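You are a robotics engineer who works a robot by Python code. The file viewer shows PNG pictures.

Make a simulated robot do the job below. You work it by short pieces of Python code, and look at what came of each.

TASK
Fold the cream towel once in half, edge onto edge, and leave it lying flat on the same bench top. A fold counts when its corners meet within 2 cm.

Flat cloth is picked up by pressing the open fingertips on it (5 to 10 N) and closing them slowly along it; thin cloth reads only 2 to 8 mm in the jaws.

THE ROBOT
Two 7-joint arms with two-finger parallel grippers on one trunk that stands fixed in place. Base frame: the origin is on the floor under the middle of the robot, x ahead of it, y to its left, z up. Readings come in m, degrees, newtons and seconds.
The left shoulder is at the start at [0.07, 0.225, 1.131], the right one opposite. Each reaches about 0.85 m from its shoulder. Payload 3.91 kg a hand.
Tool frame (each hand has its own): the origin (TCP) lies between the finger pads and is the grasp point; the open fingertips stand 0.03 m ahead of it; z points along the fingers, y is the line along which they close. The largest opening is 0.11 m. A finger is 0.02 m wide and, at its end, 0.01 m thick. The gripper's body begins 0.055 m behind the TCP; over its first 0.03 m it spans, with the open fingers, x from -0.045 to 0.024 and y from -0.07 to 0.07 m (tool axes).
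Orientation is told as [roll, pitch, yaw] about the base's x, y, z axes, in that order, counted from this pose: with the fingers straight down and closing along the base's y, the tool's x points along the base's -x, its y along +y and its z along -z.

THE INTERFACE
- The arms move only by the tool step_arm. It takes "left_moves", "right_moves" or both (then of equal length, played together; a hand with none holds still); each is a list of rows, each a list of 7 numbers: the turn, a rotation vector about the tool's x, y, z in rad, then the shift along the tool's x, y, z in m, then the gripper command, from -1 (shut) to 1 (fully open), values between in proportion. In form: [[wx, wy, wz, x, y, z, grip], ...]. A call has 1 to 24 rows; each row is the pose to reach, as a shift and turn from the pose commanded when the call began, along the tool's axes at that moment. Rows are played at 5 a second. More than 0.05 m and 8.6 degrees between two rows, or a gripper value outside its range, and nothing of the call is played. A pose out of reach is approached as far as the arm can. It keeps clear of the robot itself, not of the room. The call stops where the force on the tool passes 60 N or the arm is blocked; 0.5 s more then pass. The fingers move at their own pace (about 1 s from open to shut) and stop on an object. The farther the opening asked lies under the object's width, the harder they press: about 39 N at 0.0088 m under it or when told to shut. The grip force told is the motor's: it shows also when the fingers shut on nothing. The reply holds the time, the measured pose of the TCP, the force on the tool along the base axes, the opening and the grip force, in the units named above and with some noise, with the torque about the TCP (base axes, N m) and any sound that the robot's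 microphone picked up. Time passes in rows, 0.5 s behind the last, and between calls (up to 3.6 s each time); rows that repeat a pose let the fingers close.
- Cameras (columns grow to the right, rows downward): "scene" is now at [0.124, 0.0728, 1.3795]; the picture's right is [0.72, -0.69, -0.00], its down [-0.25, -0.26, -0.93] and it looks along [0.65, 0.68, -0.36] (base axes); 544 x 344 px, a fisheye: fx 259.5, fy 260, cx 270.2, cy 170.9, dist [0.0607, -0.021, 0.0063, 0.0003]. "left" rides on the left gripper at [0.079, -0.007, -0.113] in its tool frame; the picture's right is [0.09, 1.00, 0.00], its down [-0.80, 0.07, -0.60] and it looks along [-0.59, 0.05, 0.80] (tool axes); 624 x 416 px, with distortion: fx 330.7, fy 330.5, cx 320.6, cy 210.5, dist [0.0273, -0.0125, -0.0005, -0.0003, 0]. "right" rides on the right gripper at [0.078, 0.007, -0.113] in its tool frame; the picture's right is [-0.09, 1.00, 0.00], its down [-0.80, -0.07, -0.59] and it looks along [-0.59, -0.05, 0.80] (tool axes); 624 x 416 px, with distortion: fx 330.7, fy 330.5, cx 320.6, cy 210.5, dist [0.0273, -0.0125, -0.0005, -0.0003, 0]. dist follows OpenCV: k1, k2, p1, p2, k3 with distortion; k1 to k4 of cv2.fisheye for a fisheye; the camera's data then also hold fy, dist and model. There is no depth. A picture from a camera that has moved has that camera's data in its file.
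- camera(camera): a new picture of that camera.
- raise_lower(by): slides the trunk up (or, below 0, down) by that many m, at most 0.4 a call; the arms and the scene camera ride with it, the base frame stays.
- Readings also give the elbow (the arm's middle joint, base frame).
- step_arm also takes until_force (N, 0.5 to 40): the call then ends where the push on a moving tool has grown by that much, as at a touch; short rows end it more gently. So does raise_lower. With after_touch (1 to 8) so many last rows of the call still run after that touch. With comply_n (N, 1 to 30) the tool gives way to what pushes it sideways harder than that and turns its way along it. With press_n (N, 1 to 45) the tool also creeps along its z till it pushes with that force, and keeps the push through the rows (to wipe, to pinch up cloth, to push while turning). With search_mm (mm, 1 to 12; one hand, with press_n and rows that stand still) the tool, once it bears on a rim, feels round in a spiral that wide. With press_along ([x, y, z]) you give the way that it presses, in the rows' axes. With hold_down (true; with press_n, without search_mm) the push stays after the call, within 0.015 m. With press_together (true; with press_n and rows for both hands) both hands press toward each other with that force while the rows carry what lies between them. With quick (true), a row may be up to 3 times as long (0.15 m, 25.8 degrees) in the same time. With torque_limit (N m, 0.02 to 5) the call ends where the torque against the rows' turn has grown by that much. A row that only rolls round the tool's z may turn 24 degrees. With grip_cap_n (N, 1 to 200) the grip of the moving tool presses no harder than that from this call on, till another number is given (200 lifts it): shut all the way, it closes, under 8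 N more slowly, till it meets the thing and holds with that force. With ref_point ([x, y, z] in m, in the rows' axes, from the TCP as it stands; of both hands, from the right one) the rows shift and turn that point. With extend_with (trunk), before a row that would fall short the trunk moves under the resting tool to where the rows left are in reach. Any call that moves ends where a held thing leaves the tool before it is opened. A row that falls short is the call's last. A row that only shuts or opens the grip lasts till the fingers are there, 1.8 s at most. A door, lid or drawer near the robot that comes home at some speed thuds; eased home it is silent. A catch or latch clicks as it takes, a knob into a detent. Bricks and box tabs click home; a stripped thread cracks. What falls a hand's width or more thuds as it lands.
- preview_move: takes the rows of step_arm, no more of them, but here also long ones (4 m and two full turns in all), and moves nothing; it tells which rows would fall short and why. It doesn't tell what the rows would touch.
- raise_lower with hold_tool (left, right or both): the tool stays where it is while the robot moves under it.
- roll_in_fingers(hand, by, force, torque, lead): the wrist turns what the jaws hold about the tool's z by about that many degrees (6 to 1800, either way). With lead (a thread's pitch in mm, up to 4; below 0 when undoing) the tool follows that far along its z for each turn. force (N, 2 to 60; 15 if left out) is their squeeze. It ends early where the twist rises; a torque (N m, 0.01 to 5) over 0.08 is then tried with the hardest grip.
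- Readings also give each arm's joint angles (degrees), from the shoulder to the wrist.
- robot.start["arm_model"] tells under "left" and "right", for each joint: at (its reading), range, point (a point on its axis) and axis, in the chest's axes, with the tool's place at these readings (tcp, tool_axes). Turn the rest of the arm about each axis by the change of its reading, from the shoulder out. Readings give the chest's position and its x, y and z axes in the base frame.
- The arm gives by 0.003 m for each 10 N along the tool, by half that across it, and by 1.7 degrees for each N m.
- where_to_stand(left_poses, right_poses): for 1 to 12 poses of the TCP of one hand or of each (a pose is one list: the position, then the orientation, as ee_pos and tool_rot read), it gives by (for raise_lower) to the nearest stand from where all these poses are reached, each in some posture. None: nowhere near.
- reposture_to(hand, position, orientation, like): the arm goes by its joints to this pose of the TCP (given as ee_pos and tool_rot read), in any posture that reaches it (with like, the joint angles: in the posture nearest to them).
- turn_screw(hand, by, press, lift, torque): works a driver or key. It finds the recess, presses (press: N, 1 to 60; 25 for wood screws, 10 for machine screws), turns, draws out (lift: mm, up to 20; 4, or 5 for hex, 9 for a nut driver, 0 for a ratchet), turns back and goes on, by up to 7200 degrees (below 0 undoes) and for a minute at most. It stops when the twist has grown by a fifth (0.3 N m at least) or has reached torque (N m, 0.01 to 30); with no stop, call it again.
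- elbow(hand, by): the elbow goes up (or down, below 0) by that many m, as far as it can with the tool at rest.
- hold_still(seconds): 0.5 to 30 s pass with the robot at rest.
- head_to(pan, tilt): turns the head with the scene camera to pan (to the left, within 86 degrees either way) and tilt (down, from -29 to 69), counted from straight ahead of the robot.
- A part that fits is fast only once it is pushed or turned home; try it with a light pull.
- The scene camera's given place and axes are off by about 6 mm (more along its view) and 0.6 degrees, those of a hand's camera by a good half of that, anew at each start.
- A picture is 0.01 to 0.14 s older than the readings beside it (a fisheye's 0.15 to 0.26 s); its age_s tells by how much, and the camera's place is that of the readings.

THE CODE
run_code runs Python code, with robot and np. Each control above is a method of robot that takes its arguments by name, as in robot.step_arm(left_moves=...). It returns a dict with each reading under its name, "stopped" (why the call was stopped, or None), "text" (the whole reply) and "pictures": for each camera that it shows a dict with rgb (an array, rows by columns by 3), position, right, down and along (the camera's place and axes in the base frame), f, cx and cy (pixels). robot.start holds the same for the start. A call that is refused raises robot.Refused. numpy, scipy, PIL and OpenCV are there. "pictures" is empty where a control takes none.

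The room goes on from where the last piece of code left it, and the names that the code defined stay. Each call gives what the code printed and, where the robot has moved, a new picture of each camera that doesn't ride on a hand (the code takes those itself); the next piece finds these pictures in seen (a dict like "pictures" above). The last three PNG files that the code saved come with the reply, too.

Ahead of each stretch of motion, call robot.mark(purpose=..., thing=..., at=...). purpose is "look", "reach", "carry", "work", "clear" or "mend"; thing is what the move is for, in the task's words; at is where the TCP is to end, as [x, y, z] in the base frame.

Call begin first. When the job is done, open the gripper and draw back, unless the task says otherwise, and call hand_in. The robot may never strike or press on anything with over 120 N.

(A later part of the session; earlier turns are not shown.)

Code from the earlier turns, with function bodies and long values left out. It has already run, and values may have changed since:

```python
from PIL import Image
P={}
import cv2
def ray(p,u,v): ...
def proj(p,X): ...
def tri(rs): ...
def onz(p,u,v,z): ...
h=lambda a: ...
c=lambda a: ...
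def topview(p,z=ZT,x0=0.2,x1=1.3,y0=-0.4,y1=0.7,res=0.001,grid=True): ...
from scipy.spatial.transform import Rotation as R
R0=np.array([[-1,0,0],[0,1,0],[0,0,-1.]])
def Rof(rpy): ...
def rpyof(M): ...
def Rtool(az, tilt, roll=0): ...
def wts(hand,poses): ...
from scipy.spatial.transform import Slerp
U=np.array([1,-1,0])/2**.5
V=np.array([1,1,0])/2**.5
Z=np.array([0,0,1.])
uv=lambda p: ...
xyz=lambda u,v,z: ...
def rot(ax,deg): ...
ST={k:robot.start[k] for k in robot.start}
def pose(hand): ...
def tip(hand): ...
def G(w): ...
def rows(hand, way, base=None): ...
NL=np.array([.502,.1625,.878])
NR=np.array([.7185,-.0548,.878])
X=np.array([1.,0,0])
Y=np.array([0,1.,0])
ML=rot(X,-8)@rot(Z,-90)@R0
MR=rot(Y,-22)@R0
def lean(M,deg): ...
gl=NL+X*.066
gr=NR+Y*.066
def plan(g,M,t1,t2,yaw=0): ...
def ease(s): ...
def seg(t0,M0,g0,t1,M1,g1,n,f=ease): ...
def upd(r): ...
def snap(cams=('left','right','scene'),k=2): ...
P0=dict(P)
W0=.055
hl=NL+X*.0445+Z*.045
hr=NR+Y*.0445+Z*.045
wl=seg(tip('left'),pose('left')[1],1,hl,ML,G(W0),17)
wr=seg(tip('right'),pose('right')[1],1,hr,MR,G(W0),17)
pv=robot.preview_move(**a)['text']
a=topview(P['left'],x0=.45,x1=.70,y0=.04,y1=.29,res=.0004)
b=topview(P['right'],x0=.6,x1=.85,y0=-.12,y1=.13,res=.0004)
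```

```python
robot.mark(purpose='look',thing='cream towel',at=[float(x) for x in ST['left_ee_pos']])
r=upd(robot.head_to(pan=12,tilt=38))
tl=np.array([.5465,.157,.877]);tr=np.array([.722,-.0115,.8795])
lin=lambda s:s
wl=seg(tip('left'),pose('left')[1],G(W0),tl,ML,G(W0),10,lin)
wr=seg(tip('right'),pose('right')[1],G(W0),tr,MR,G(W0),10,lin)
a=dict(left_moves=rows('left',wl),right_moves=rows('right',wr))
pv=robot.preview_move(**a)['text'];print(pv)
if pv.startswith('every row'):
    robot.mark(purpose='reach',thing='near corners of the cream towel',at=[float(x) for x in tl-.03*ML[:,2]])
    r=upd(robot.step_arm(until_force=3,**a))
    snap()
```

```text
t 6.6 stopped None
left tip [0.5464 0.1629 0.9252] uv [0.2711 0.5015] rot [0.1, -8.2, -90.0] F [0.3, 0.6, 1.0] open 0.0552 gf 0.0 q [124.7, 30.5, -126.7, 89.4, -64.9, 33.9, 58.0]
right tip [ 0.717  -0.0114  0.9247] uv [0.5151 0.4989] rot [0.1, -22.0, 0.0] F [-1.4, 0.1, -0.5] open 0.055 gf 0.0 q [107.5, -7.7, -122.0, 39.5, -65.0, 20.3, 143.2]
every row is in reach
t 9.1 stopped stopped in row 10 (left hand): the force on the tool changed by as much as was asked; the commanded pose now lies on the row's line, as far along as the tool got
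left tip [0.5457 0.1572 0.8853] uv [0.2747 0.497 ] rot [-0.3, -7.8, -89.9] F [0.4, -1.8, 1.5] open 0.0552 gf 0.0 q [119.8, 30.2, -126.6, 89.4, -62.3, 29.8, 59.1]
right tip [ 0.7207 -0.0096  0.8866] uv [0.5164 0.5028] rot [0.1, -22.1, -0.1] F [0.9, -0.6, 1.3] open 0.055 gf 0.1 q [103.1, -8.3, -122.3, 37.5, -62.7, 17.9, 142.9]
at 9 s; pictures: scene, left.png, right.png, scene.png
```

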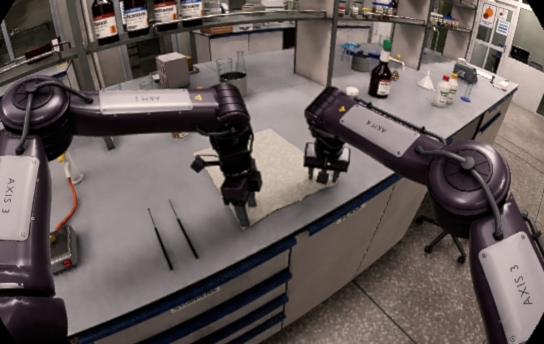

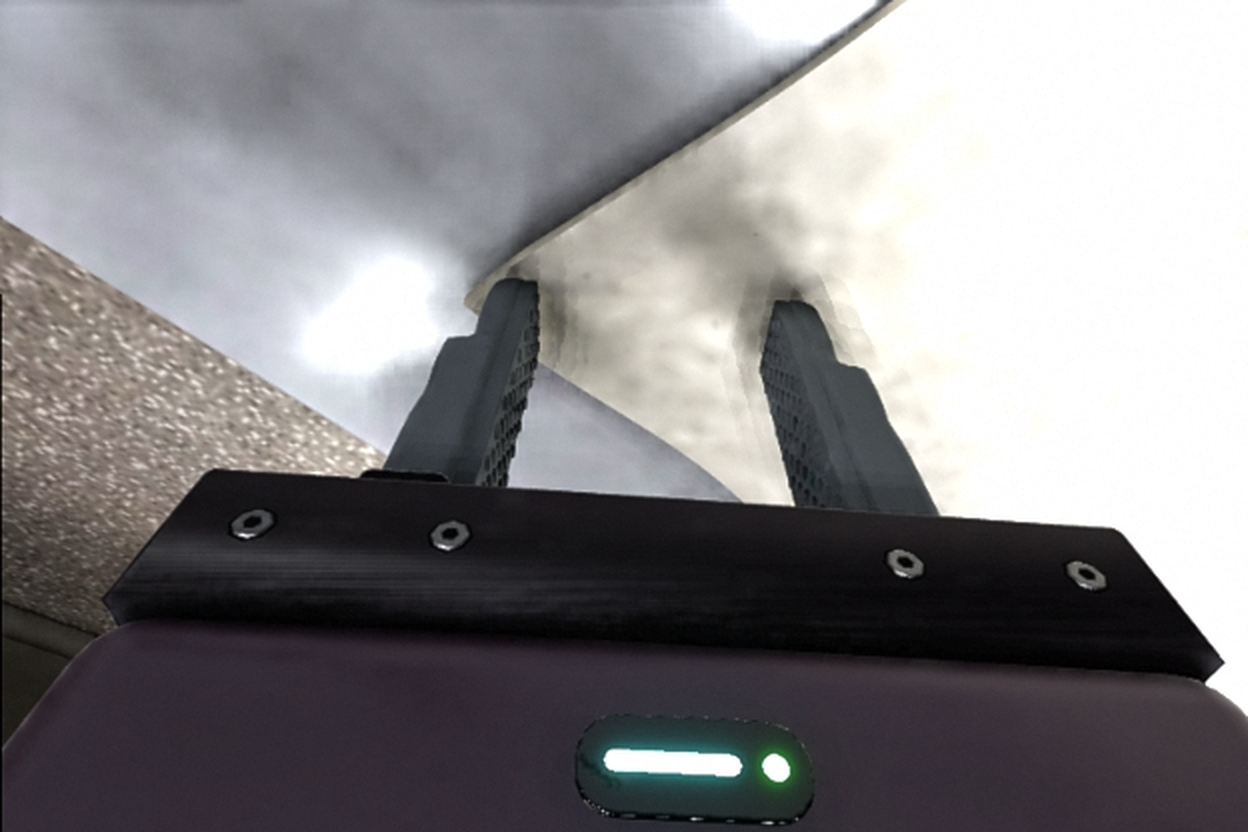

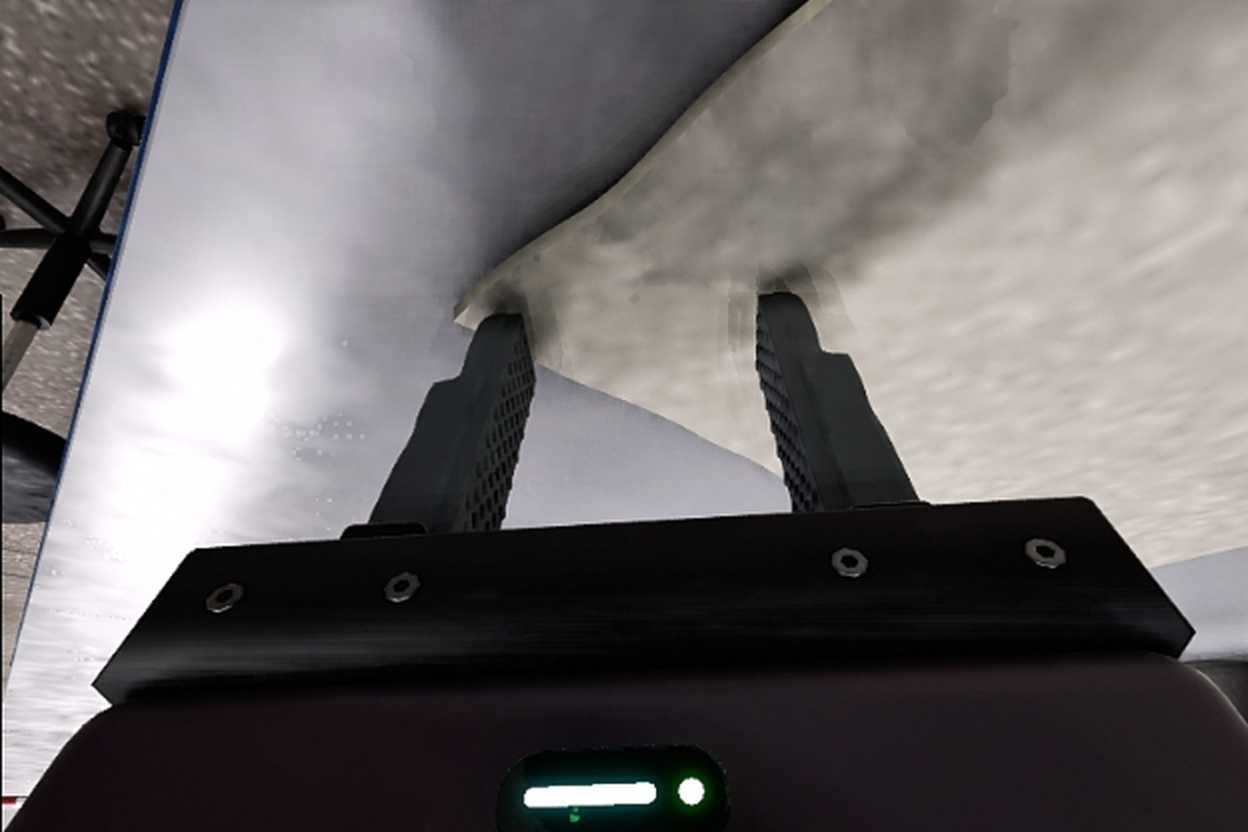

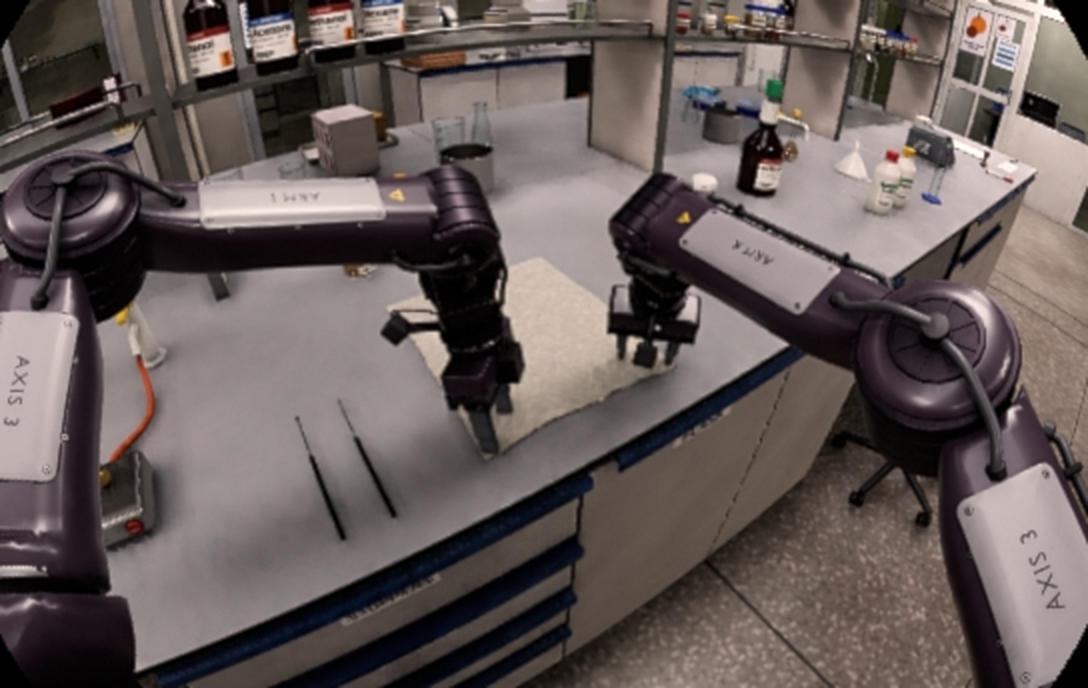

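```python
robot.mark(purpose='work',thing='pinch the near corners of the cream towel',at=[float(x) for x in np.array(ST['left_ee_pos'])+X*.026])
st=[[0,0,0,0,0,0,G(W0)]]*5
r=upd(robot.step_arm(left_moves=st,right_moves=st,press_n=7))
print(r['text'][:300])
ok=all(np.linalg.norm(ST[hd+'_contact_force'])>4 for hd in('left','right'))
if ok:
    n=16
    cl=[[0,0,0,0,min(.026,W0*i/n/2),0,G(W0*(1-i/n))] for i in range(1,n+1)]
    cl+= [cl[-1]]*3
    r=upd(robot.step_arm(left_moves=cl,right_moves=cl,press_n=7))
    snap()
```

```text
t 10.3 stopped None
left tip [0.5466 0.1571 0.8837] uv [0.2754 0.4976] rot [0.0, -7.6, -89.9] F [-0.4, 1.8, 6.7] open 0.0552 gf 0.1 q [119.5, 29.9, -126.6, 89.1, -62.2, 29.6, 59.1]
right tip [ 0.7223 -0.0103  0.8871] uv [0.518  0.5035] rot [0.1, -22.2, -0.2] F [-0.9, 0.4, 5.9] open 0.055 gf 0.1 q [102.5, -9.0, -122.7, 36.1, -62.5, 18.3, 142.5]
time_s: 10.3
left_ee_pos: [0.5466, 0.1611, 0.9134]
left_tool_rot: [0.0, -7.6, -89.9]
left_contact_force: [-0.4, 1.8, 6.7]
left_mean force: [0.02, 0.85, 4.87]
left_moment: [0.03, 0.02, -0.01]
left_opening: 0.0552
left_gripper_force: 0.1
left_joint angles: [119.5, 29.9, -126.6, 89.1, -62.2, 29.6, 59.1
t 14.3 stopped None
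left tip [0.5724 0.1556 0.8846] uv [0.2947 0.5148] rot [0.2, -7.9, -89.9] F [-1.7, 0.0, 7.8] open 0.0044 gf 27.1 q [117.7, 26.5, -127.2, 81.9, -62.2, 32.0, 56.2]
right tip [0.7234 0.0145 0.8868] uv [0.5013 0.5218] rot [-0.2, -22.3, 0.0] F [-0.7, -1.8, 7.4] open 0.0046 gf 32.2 q [100.0, -16.7, -126.5, 25.2, -63.4, 22.9, 141.3]
at 14 s; pictures: scene, left.png, right.png, scene.png
```

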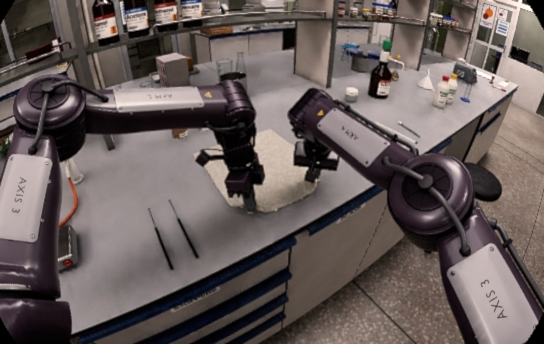

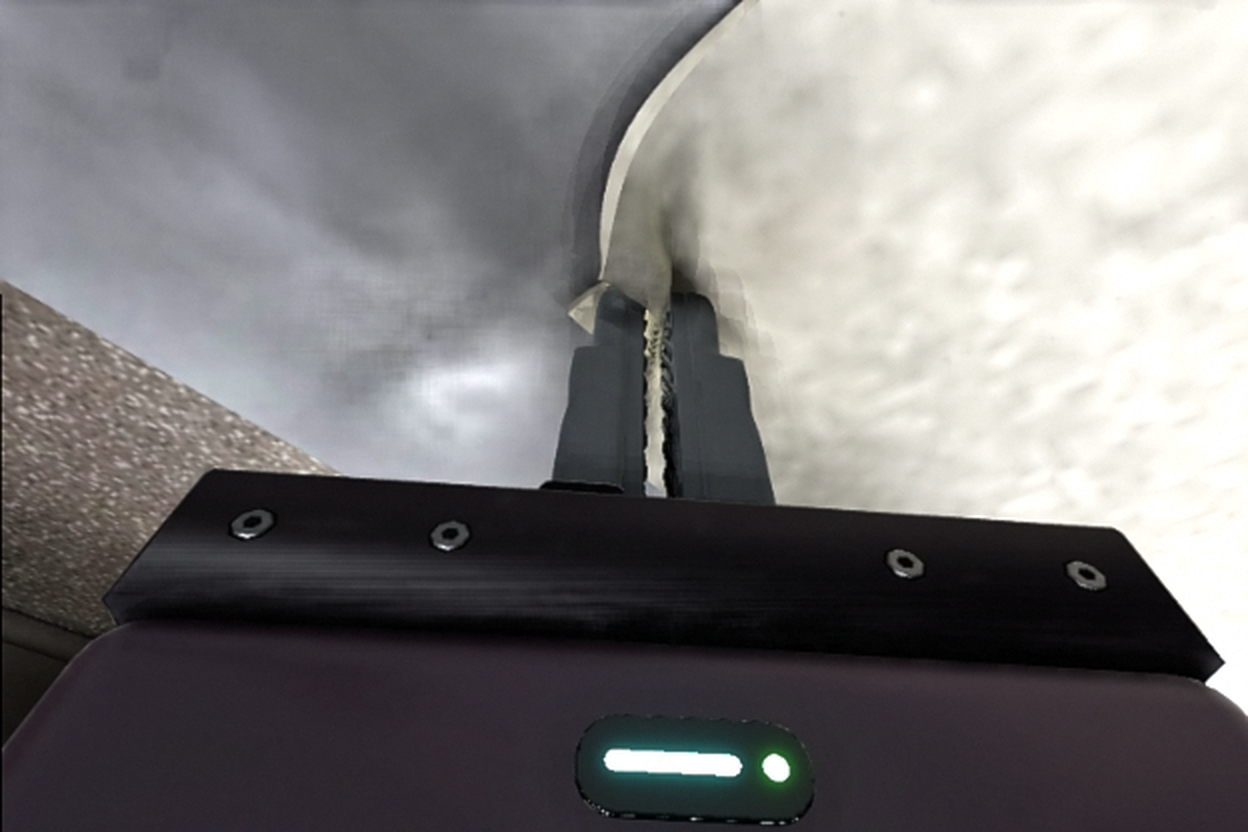

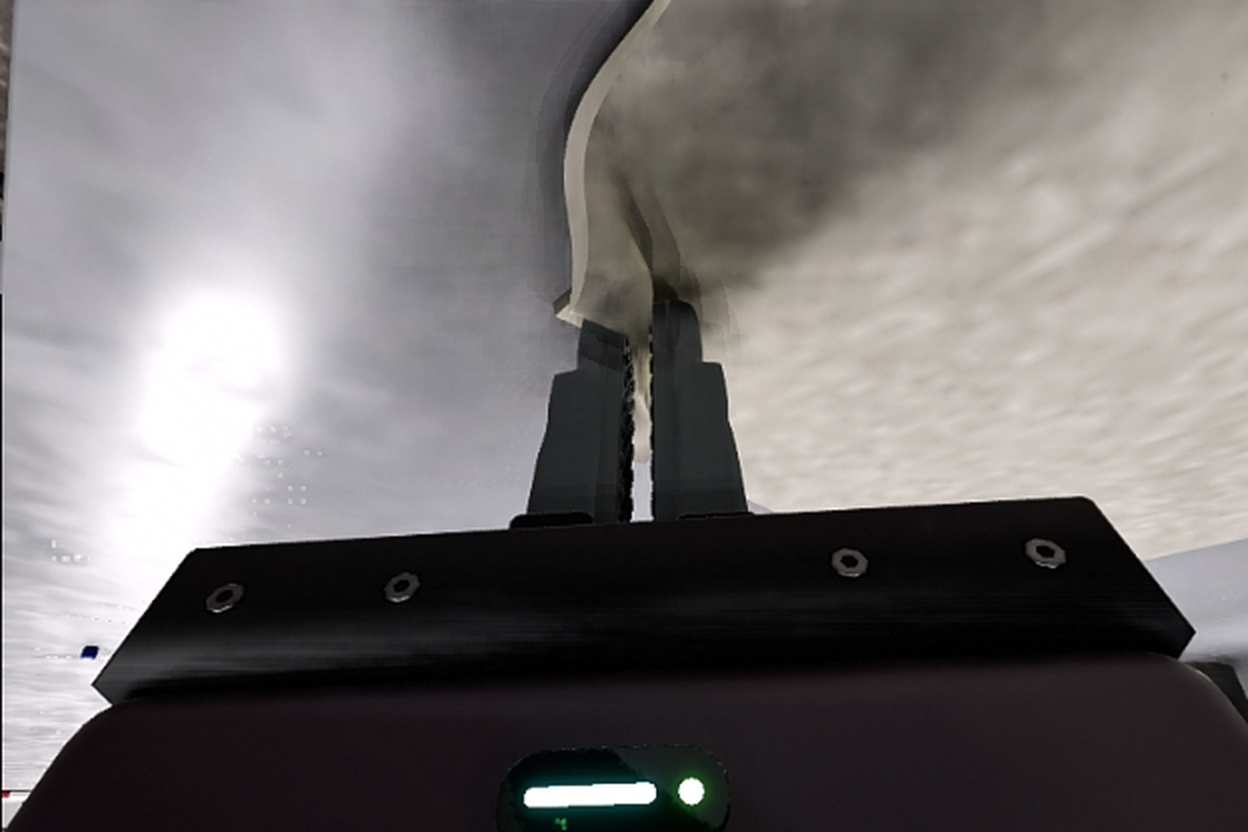

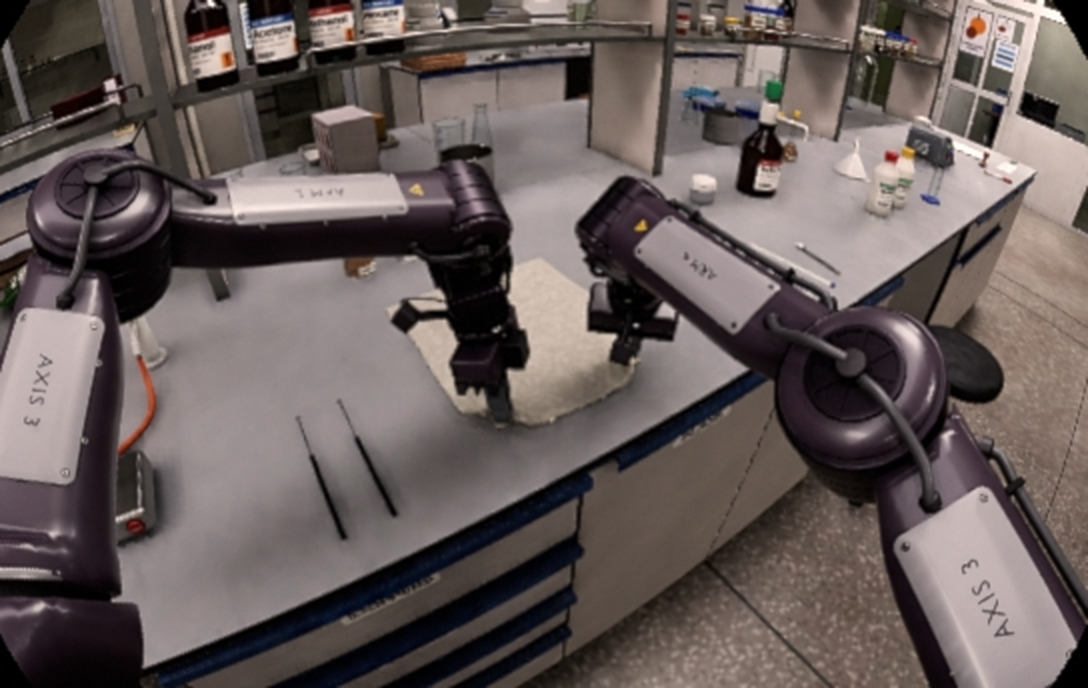

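```python
from scipy.interpolate import CubicSpline
gL=tip('left').copy();gR=tip('right').copy()
DU=.2055
def both(path,n,f=ease,sep=DU):
    # path: knots (u of middle, v, z, lean); spline through them by arc length
    K=np.array(path,float);d=np.r_[0,np.cumsum(np.linalg.norm(np.diff(K[:,:3],axis=0),axis=1))]
    cs=CubicSpline(d/d[-1],K,bc_type='natural')
    wl=[];wr=[]
    for i in range(1,n+1):
        u,v,z,t=cs(f(i/n))
        wl.append((xyz(u-sep/2,v-.003,z-.001),lean(ML,t),-1));wr.append((xyz(u+sep/2,v+.003,z+.001),lean(MR,t),-1))
    return dict(left_moves=rows('left',wl),right_moves=rows('right',wr))
m=uv((gL+gR)/2);print(m)
a=both([(m[0],m[1],m[2],0),(m[0]-.012,m[1]-.005,.99,3),(.35,.485,1.13,9),(.333,.44,1.235,15)],22)
pv=robot.preview_move(**a)['text'];print(pv)
if pv.startswith('every row'):
    robot.mark(purpose='carry',thing='cream towel',at=[float(x) for x in xyz(.333-DU/2,.437,1.234)-.03*lean(ML,15)[:,2]])
    r=upd(robot.step_arm(**a))
    snap()
```

```text
[0.39800332 0.51826249 0.88571439]
every row is in reach
t 19.9 stopped None
left tip [0.4732 0.1479 1.2299] uv [0.23   0.4392] rot [10.5, 2.7, -90.8] F [0.7, 0.0, -0.6] open 0.0043 gf 26.4 q [170.3, 5.5, -144.6, 81.7, -77.7, 71.5, 44.6]
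right tip [0.6224 0.0054 1.2322] uv [0.4363 0.4439] rot [12.8, -31.9, -5.7] F [0.0, -0.4, -0.4] open 0.0046 gf 31.3 q [141.7, 4.4, -110.0, 59.0, -75.1, 30.9, 151.9]
at 21 s; pictures: scene, left.png, right.png, scene.png
```

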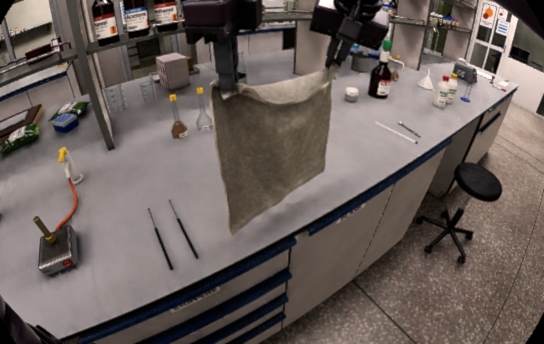

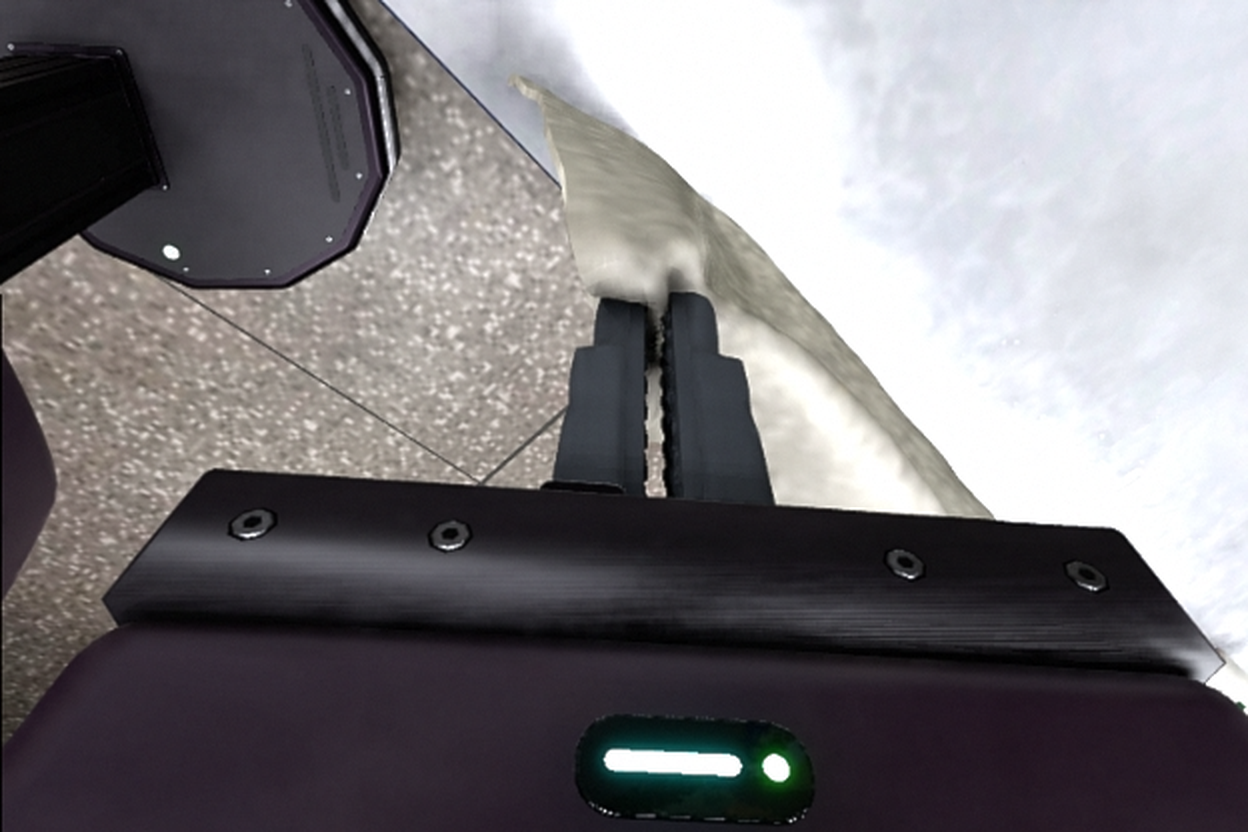

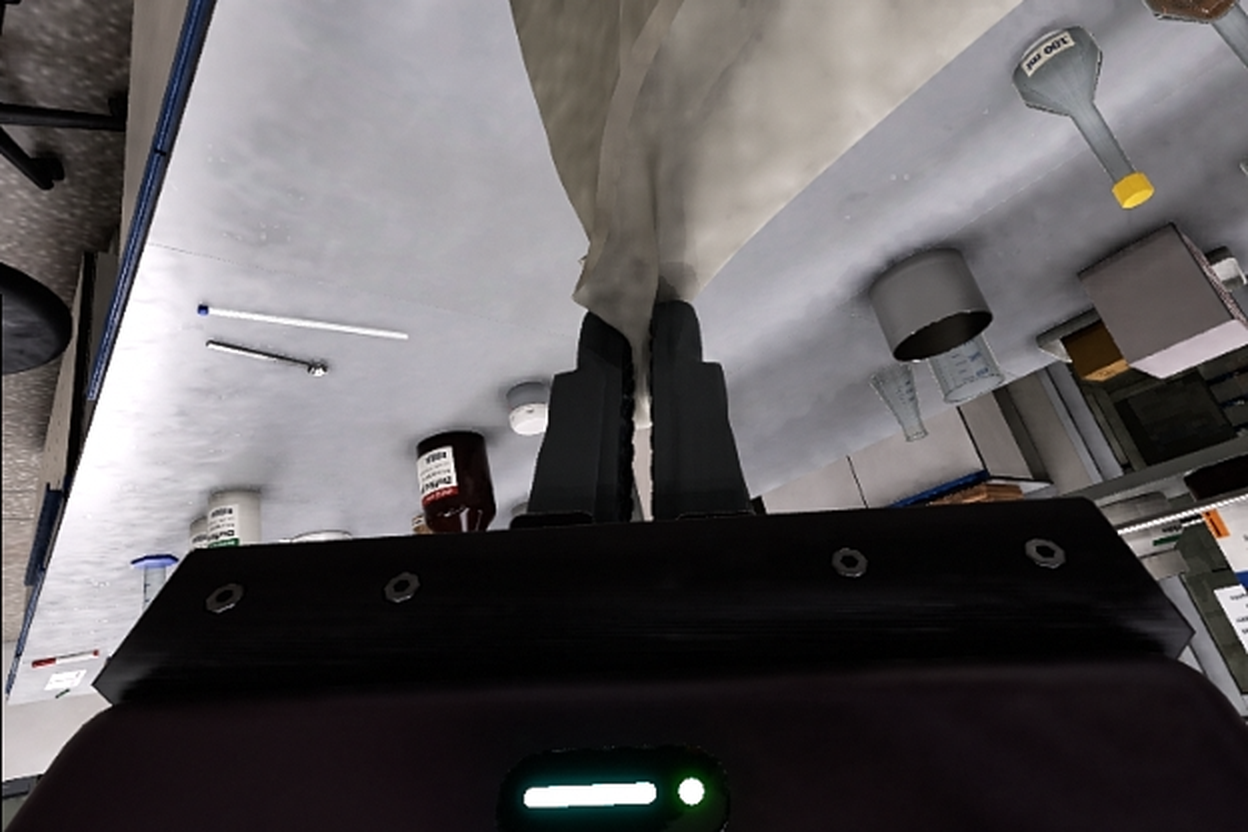

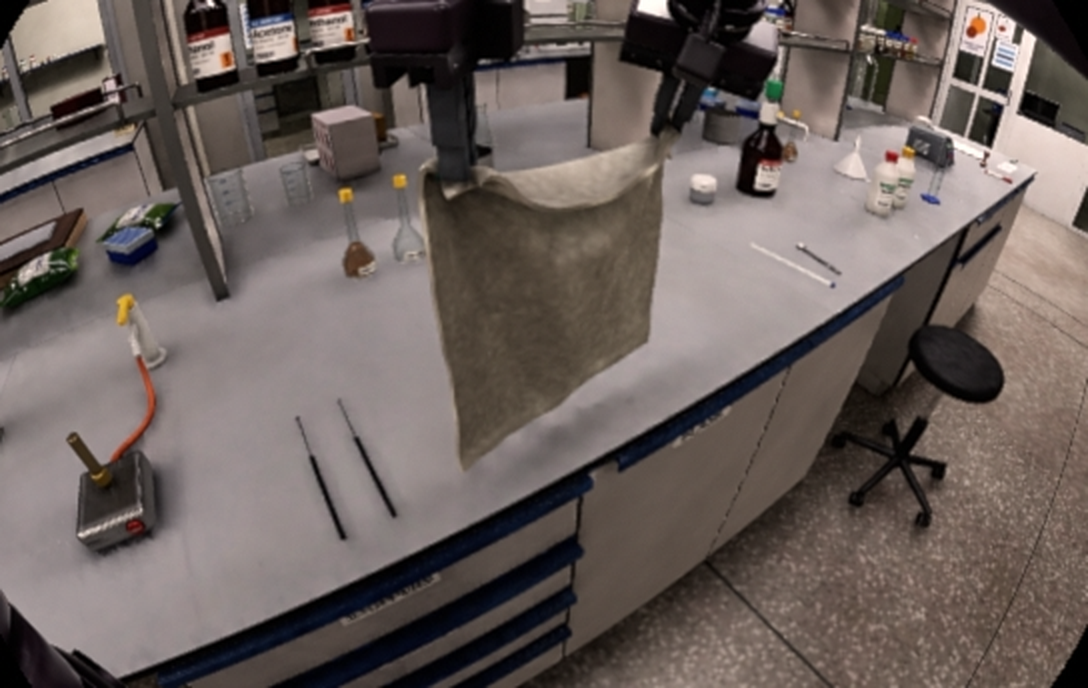

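```python
snap(k=2)
Xb,e=tri([ray(P['scene'],*h((463,470))),ray(P['left'],*h((513,78)))]);print(uv(Xb),e)
Xb,e=tri([ray(P['scene'],*h((648,341))),ray(P['right'],*h((588,248)))]);print(uv(Xb),e)
for px in [(463,470),(555,408),(648,341)]:
    print(px,[uv(onz(P['scene'],*h(px),z))[:2].round(3) for z in(.88,.90,.92)])
print('edge',[uv(onz(P['scene'],*h(px),.88))[:2].round(3) for px in[(400,553),(580,466),(700,400)]])
print('loop',[uv(onz(P['scene'],*h(px),.882))[:2].round(3) for px in[(394,516),(340,402)]])
Image.fromarray(P['scene']['rgb']).crop((180,40,380,260)).resize((1000,1100),Image.BICUBIC).save('scene.png')
```

```text
[0.20077908 0.43431391 0.92527265] [0.0017, 0.0017]
[0.08960689 0.09818072 1.46306827] [0.0842, 0.0842]
(463, 470) [array([0.211, 0.468]), array([0.206, 0.453]), array([0.2  , 0.438])]
(555, 408) [array([0.354, 0.494]), array([0.343, 0.478]), array([0.332, 0.462])]
(648, 341) [array([0.548, 0.532]), array([0.528, 0.515]), array([0.508, 0.497])]
edge [array([0.106, 0.406]), array([0.326, 0.402]), array([0.522, 0.4  ])]
loop [array([0.118, 0.449]), array([0.118, 0.652])]
at 21 s; pictures: left.png, right.png, scene.png
```

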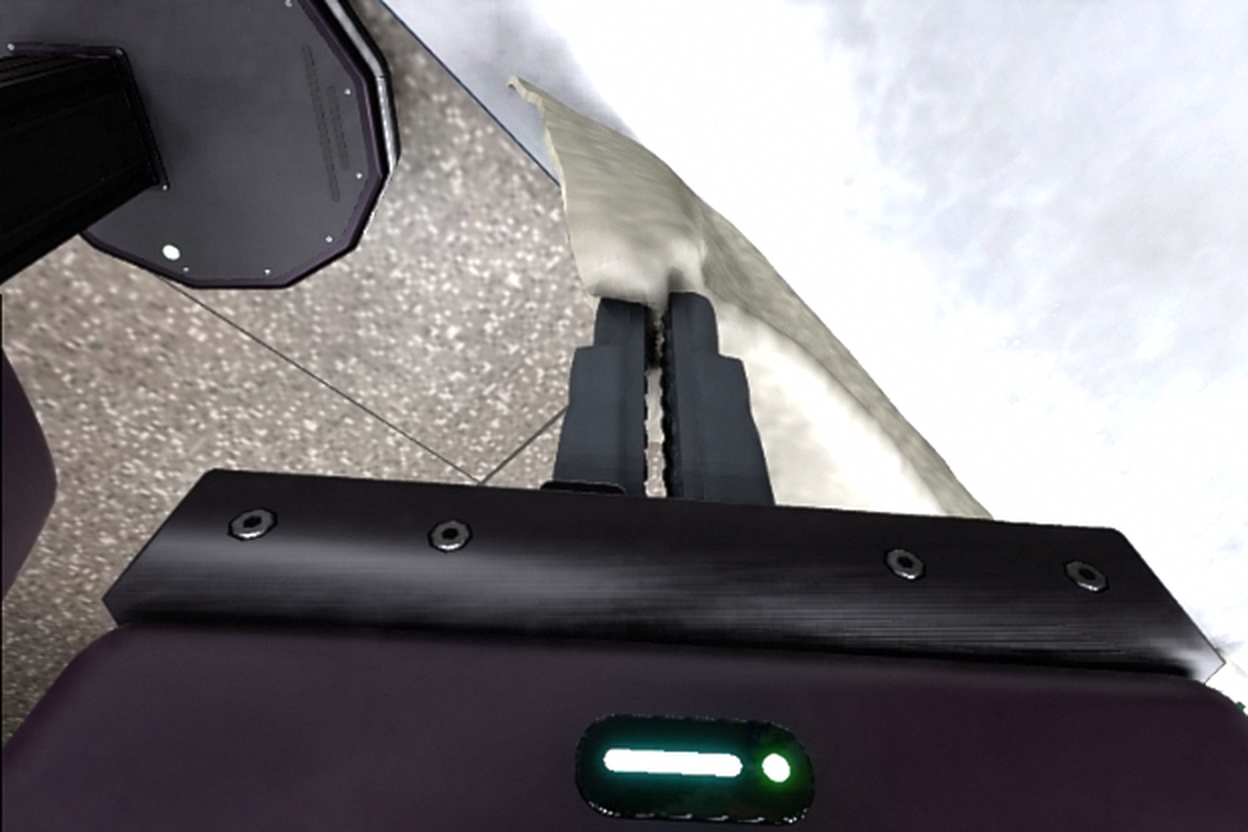

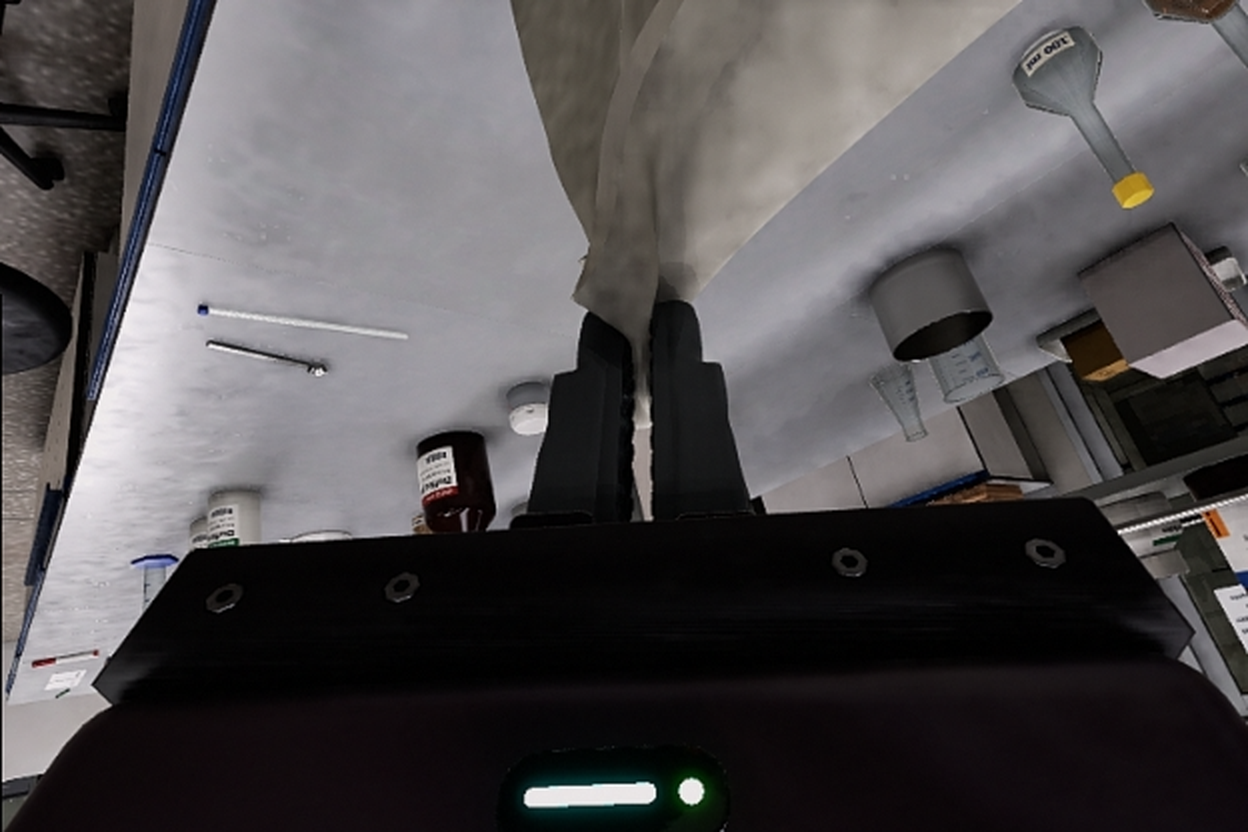

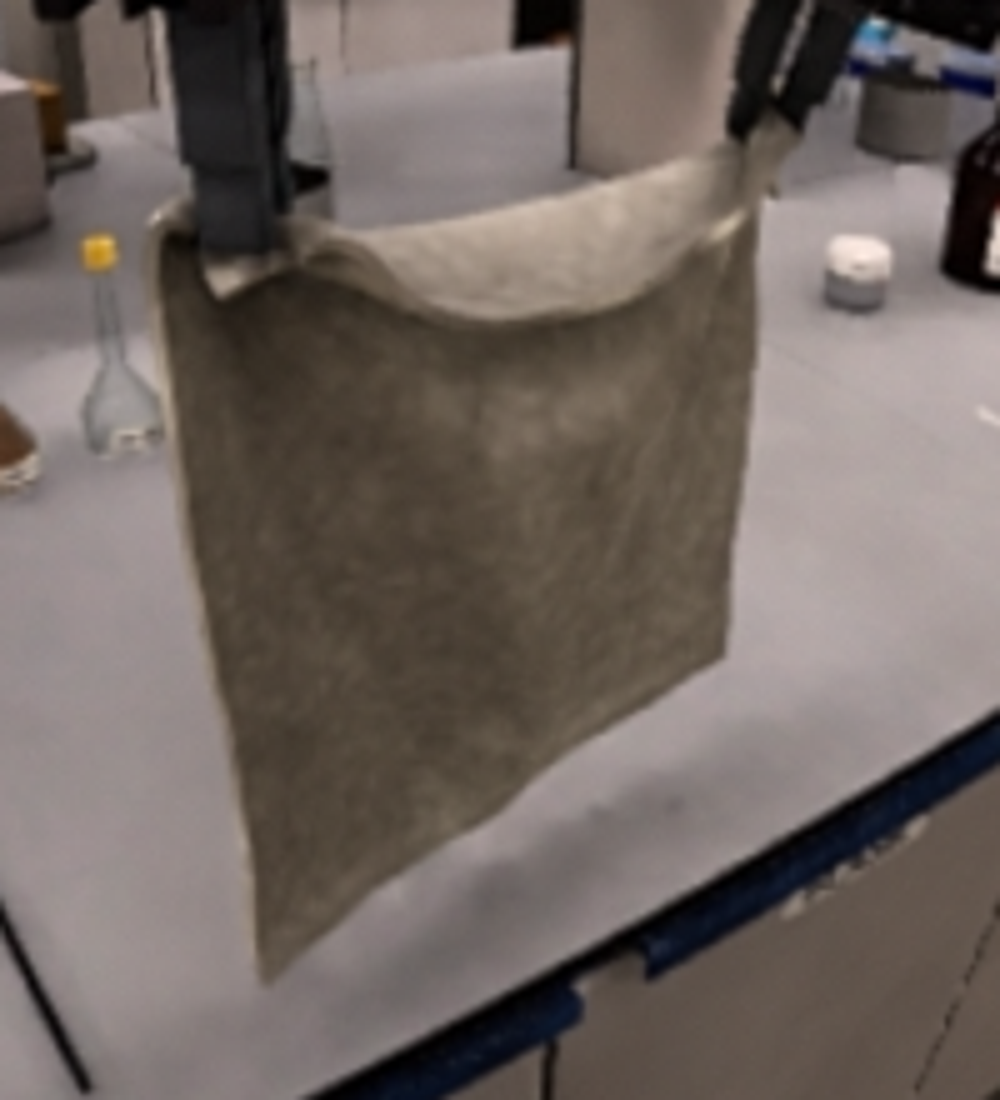

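```python
def both(path,n,f=ease,sep=DU):
    # knots: u of middle, v, z, lean, skew (right v minus left v)
    K=np.array(path,float);d=np.r_[0,np.cumsum(np.linalg.norm(np.diff(K[:,:3],axis=0),axis=1))]
    cs=CubicSpline(d/d[-1],K,bc_type='natural')
    wl=[];wr=[]
    for i in range(1,n+1):
        u,v,z,t,k=cs(f(i/n))
        wl.append((xyz(u-sep/2,v-k/2,z-.001),lean(ML,t),-1));wr.append((xyz(u+sep/2,v+k/2,z+.001),lean(MR,t),-1))
    global LAST;LAST=(wl,wr)
    return dict(left_moves=rows('left',wl),right_moves=rows('right',wr))
m=uv((tip('left')+tip('right'))/2);print(m)
a=both([(m[0],m[1],m[2],15,.005),(.326,.416,1.203,16,-.008),(.321,.432,1.180,18,-.012),(.318,.495,1.140,23,-.008),(.318,.562,1.079,29,-.003),(.318,.625,1.016,35,0)],24)
print(np.array([uv(w[0]) for w in LAST[1]]).round(3))
pv=robot.preview_move(**a)['text'];print(pv)
if pv.startswith('every row'):
    robot.mark(purpose='work',thing='lay the lower half of the cream towel on the bench',at=[float(x) for x in LAST[0][-1][0]-.03*LAST[0][-1][1][:,2]])
    r=upd(robot.step_arm(**a))
    snap()
```

```text
[0.33316664 0.44155992 1.23104944]
[[0.436 0.442 1.231]
 [0.435 0.436 1.228]
 [0.433 0.428 1.222]
 [0.432 0.419 1.215]
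 [0.429 0.412 1.206]
 [0.427 0.415 1.194]
 [0.424 0.425 1.182]
 [0.422 0.44  1.17 ]
 [0.421 0.456 1.16 ]
 [0.421 0.473 1.151]
 [0.421 0.49  1.142]
 [0.421 0.507 1.13 ]
 [0.421 0.522 1.117]
 [0.421 0.537 1.103]
 [0.421 0.551 1.089]
 [0.421 0.565 1.076]
 [0.421 0.577 1.063]
 [0.421 0.589 1.052]
 [0.421 0.599 1.042]
 [0.421 0.608 1.034]
 [0.421 0.615 1.027]
 [0.421 0.62  1.021]
 [0.421 0.624 1.018]
 [0.421 0.625 1.017]]
every row is in reach
t 27.0 stopped None
left tip [0.5921 0.2912 1.0152] uv [0.2128 0.6247] rot [24.9, 16.9, -88.0] F [0.1, -0.1, -0.5] open 0.0044 gf 25.4 q [143.0, 32.4, -138.3, 98.9, -68.9, 9.9, 53.4]
right tip [0.7403 0.1448 1.0168] uv [0.4211 0.6259] rot [33.4, -42.8, -18.7] F [-0.8, 0.2, -0.5] open 0.0045 gf 31.2 q [101.7, -1.9, -95.0, 54.7, -47.4, -15.1, 150.0]
at 27 s; pictures: scene, left.png, right.png, scene.png
```

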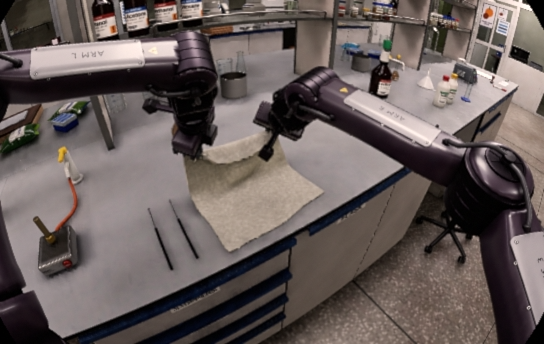

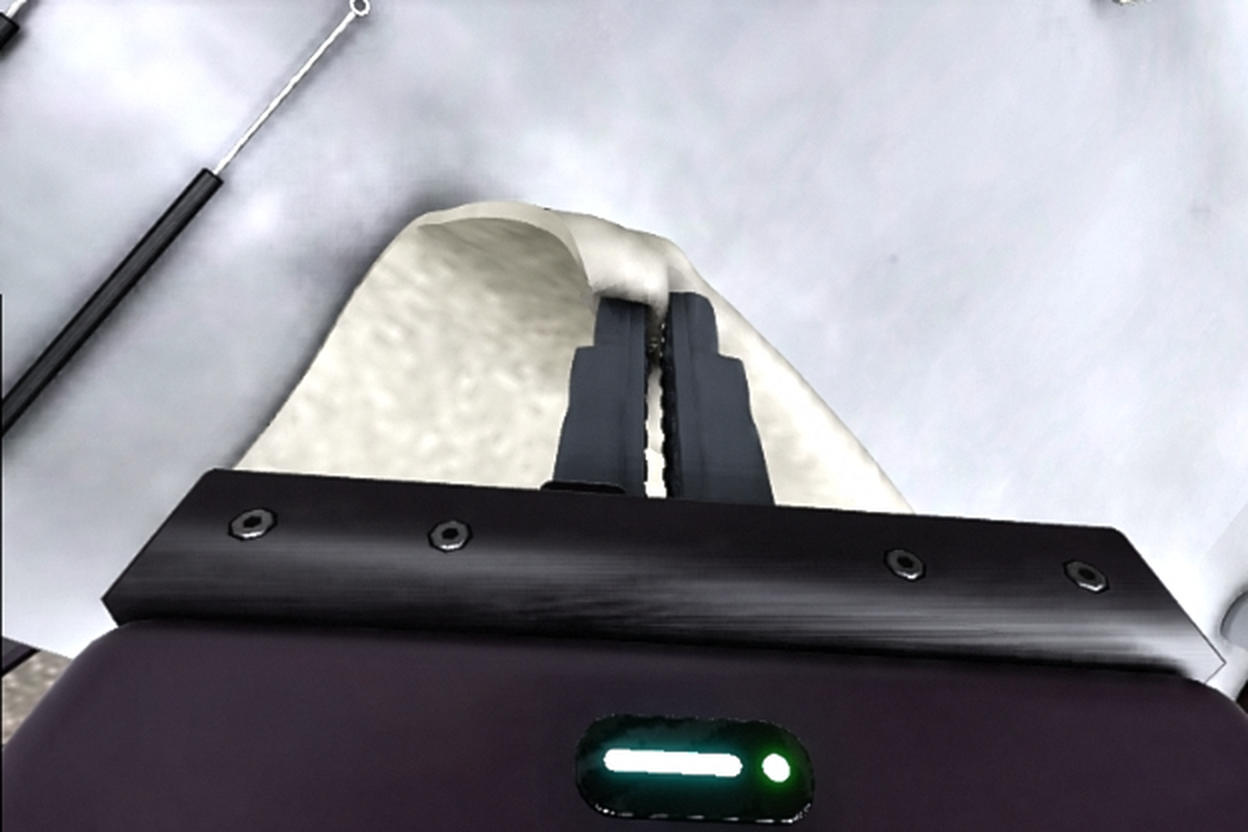

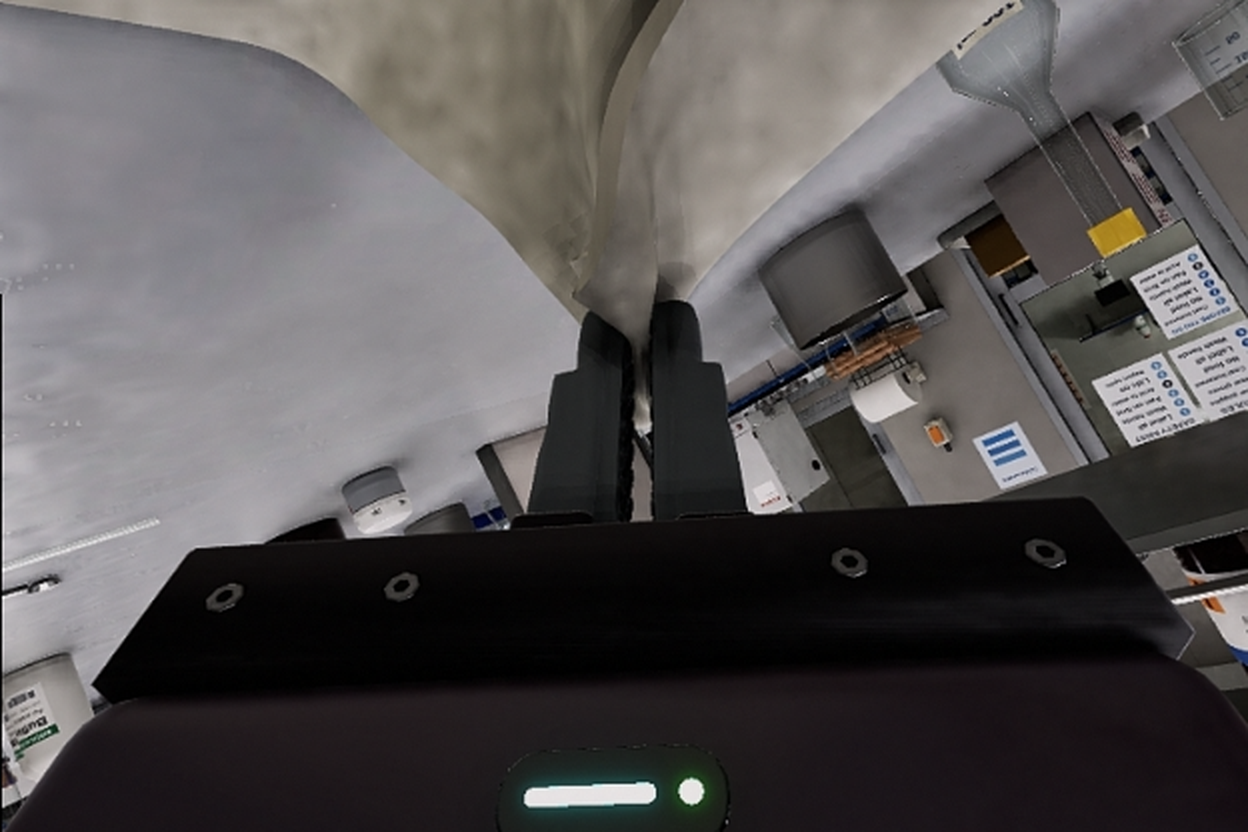

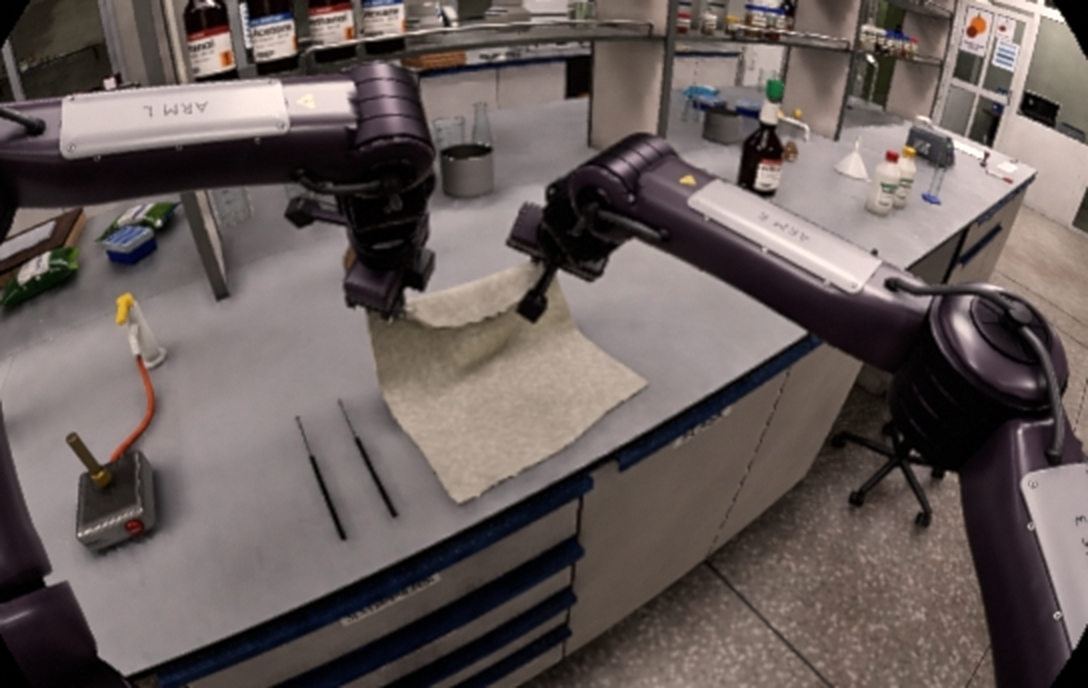

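```python
def avgscene(n=6):
    ps=[robot.camera(camera='scene')['pictures']['scene'] for _ in range(n)]
    p=dict(ps[-1]);p['rgb']=np.mean([q['rgb'].astype(float) for q in ps],0).round().astype(np.uint8);return p
def topuv(p,z=.883,u0=.08,u1=.58,v0=.36,v1=.76,res=.0005,step=.05):
    us=np.arange(u0,u1-1e-9,res);vs=np.arange(v1,v0+1e-9,-res)
    Vv,Uu=np.meshgrid(vs,us,indexing='ij')
    pts=Uu.reshape(-1,1)*U+Vv.reshape(-1,1)*V+z*Z
    q=proj(p,pts).astype(np.float32);D=pts-p['position']
    q[(D@p['along'])/np.linalg.norm(D,axis=1)<.45]=-10
    im=cv2.remap(np.ascontiguousarray(p['rgb']),q[:,0].reshape(Uu.shape),q[:,1].reshape(Uu.shape),cv2.INTER_CUBIC)
    ov=im.copy()
    for x in np.arange(np.ceil(u0/step)*step,u1,step):
        r=int(round((x-u0)/res));cv2.line(ov,(r,0),(r,im.shape[0]),(0,255,255),1);cv2.putText(im,f'{x:.2f}',(r+2,12),0,0.4,(255,0,0),1)
    for x in np.arange(np.ceil(v0/step)*step,v1,step):
        r=int(round((v1-x)/res));cv2.line(ov,(0,r),(im.shape[1],r),(0,255,255),1);cv2.putText(im,f'{x:.2f}',(2,r-3),0,0.4,(255,0,0),1)
    return cv2.addWeighted(im,.7,ov,.3,0)
PS=avgscene();P2=dict(P)
Image.fromarray(topuv(PS)).save('top.png')
Image.fromarray(topuv(P['left'])).save('topl.png')
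for px in [(460,503),(649,384)]: print(uv(onz(PS,*h(px),.883)))
print('loop tip by scene',uv(onz(PS,*h((340,402)),.881)),'by left',uv(onz(P['left'],*h((359,6)),.881)),uv(onz(P0['left'],*h((711,210)),.881)))
print('handle end',uv(onz(PS,*h((357,438)),.884)),uv(onz(P['left'],*h((212,175)),.884)),uv(onz(P0['left'],*h((599,66)),.884)))
```

```text
[0.18659976 0.42830755 0.883     ]
[0.48176411 0.45969229 0.883     ]
loop tip by scene [0.11824618 0.65312874 0.881     ] by left [0.12097982 0.65836165 0.881     ] [0.11594805 0.65892559 0.881     ]
handle end [0.1187212  0.57646278 0.884     ] [0.12116321 0.58276585 0.884     ] [0.11576319 0.58163154 0.884     ]
at 27 s; pictures: top.png, topl.png
```

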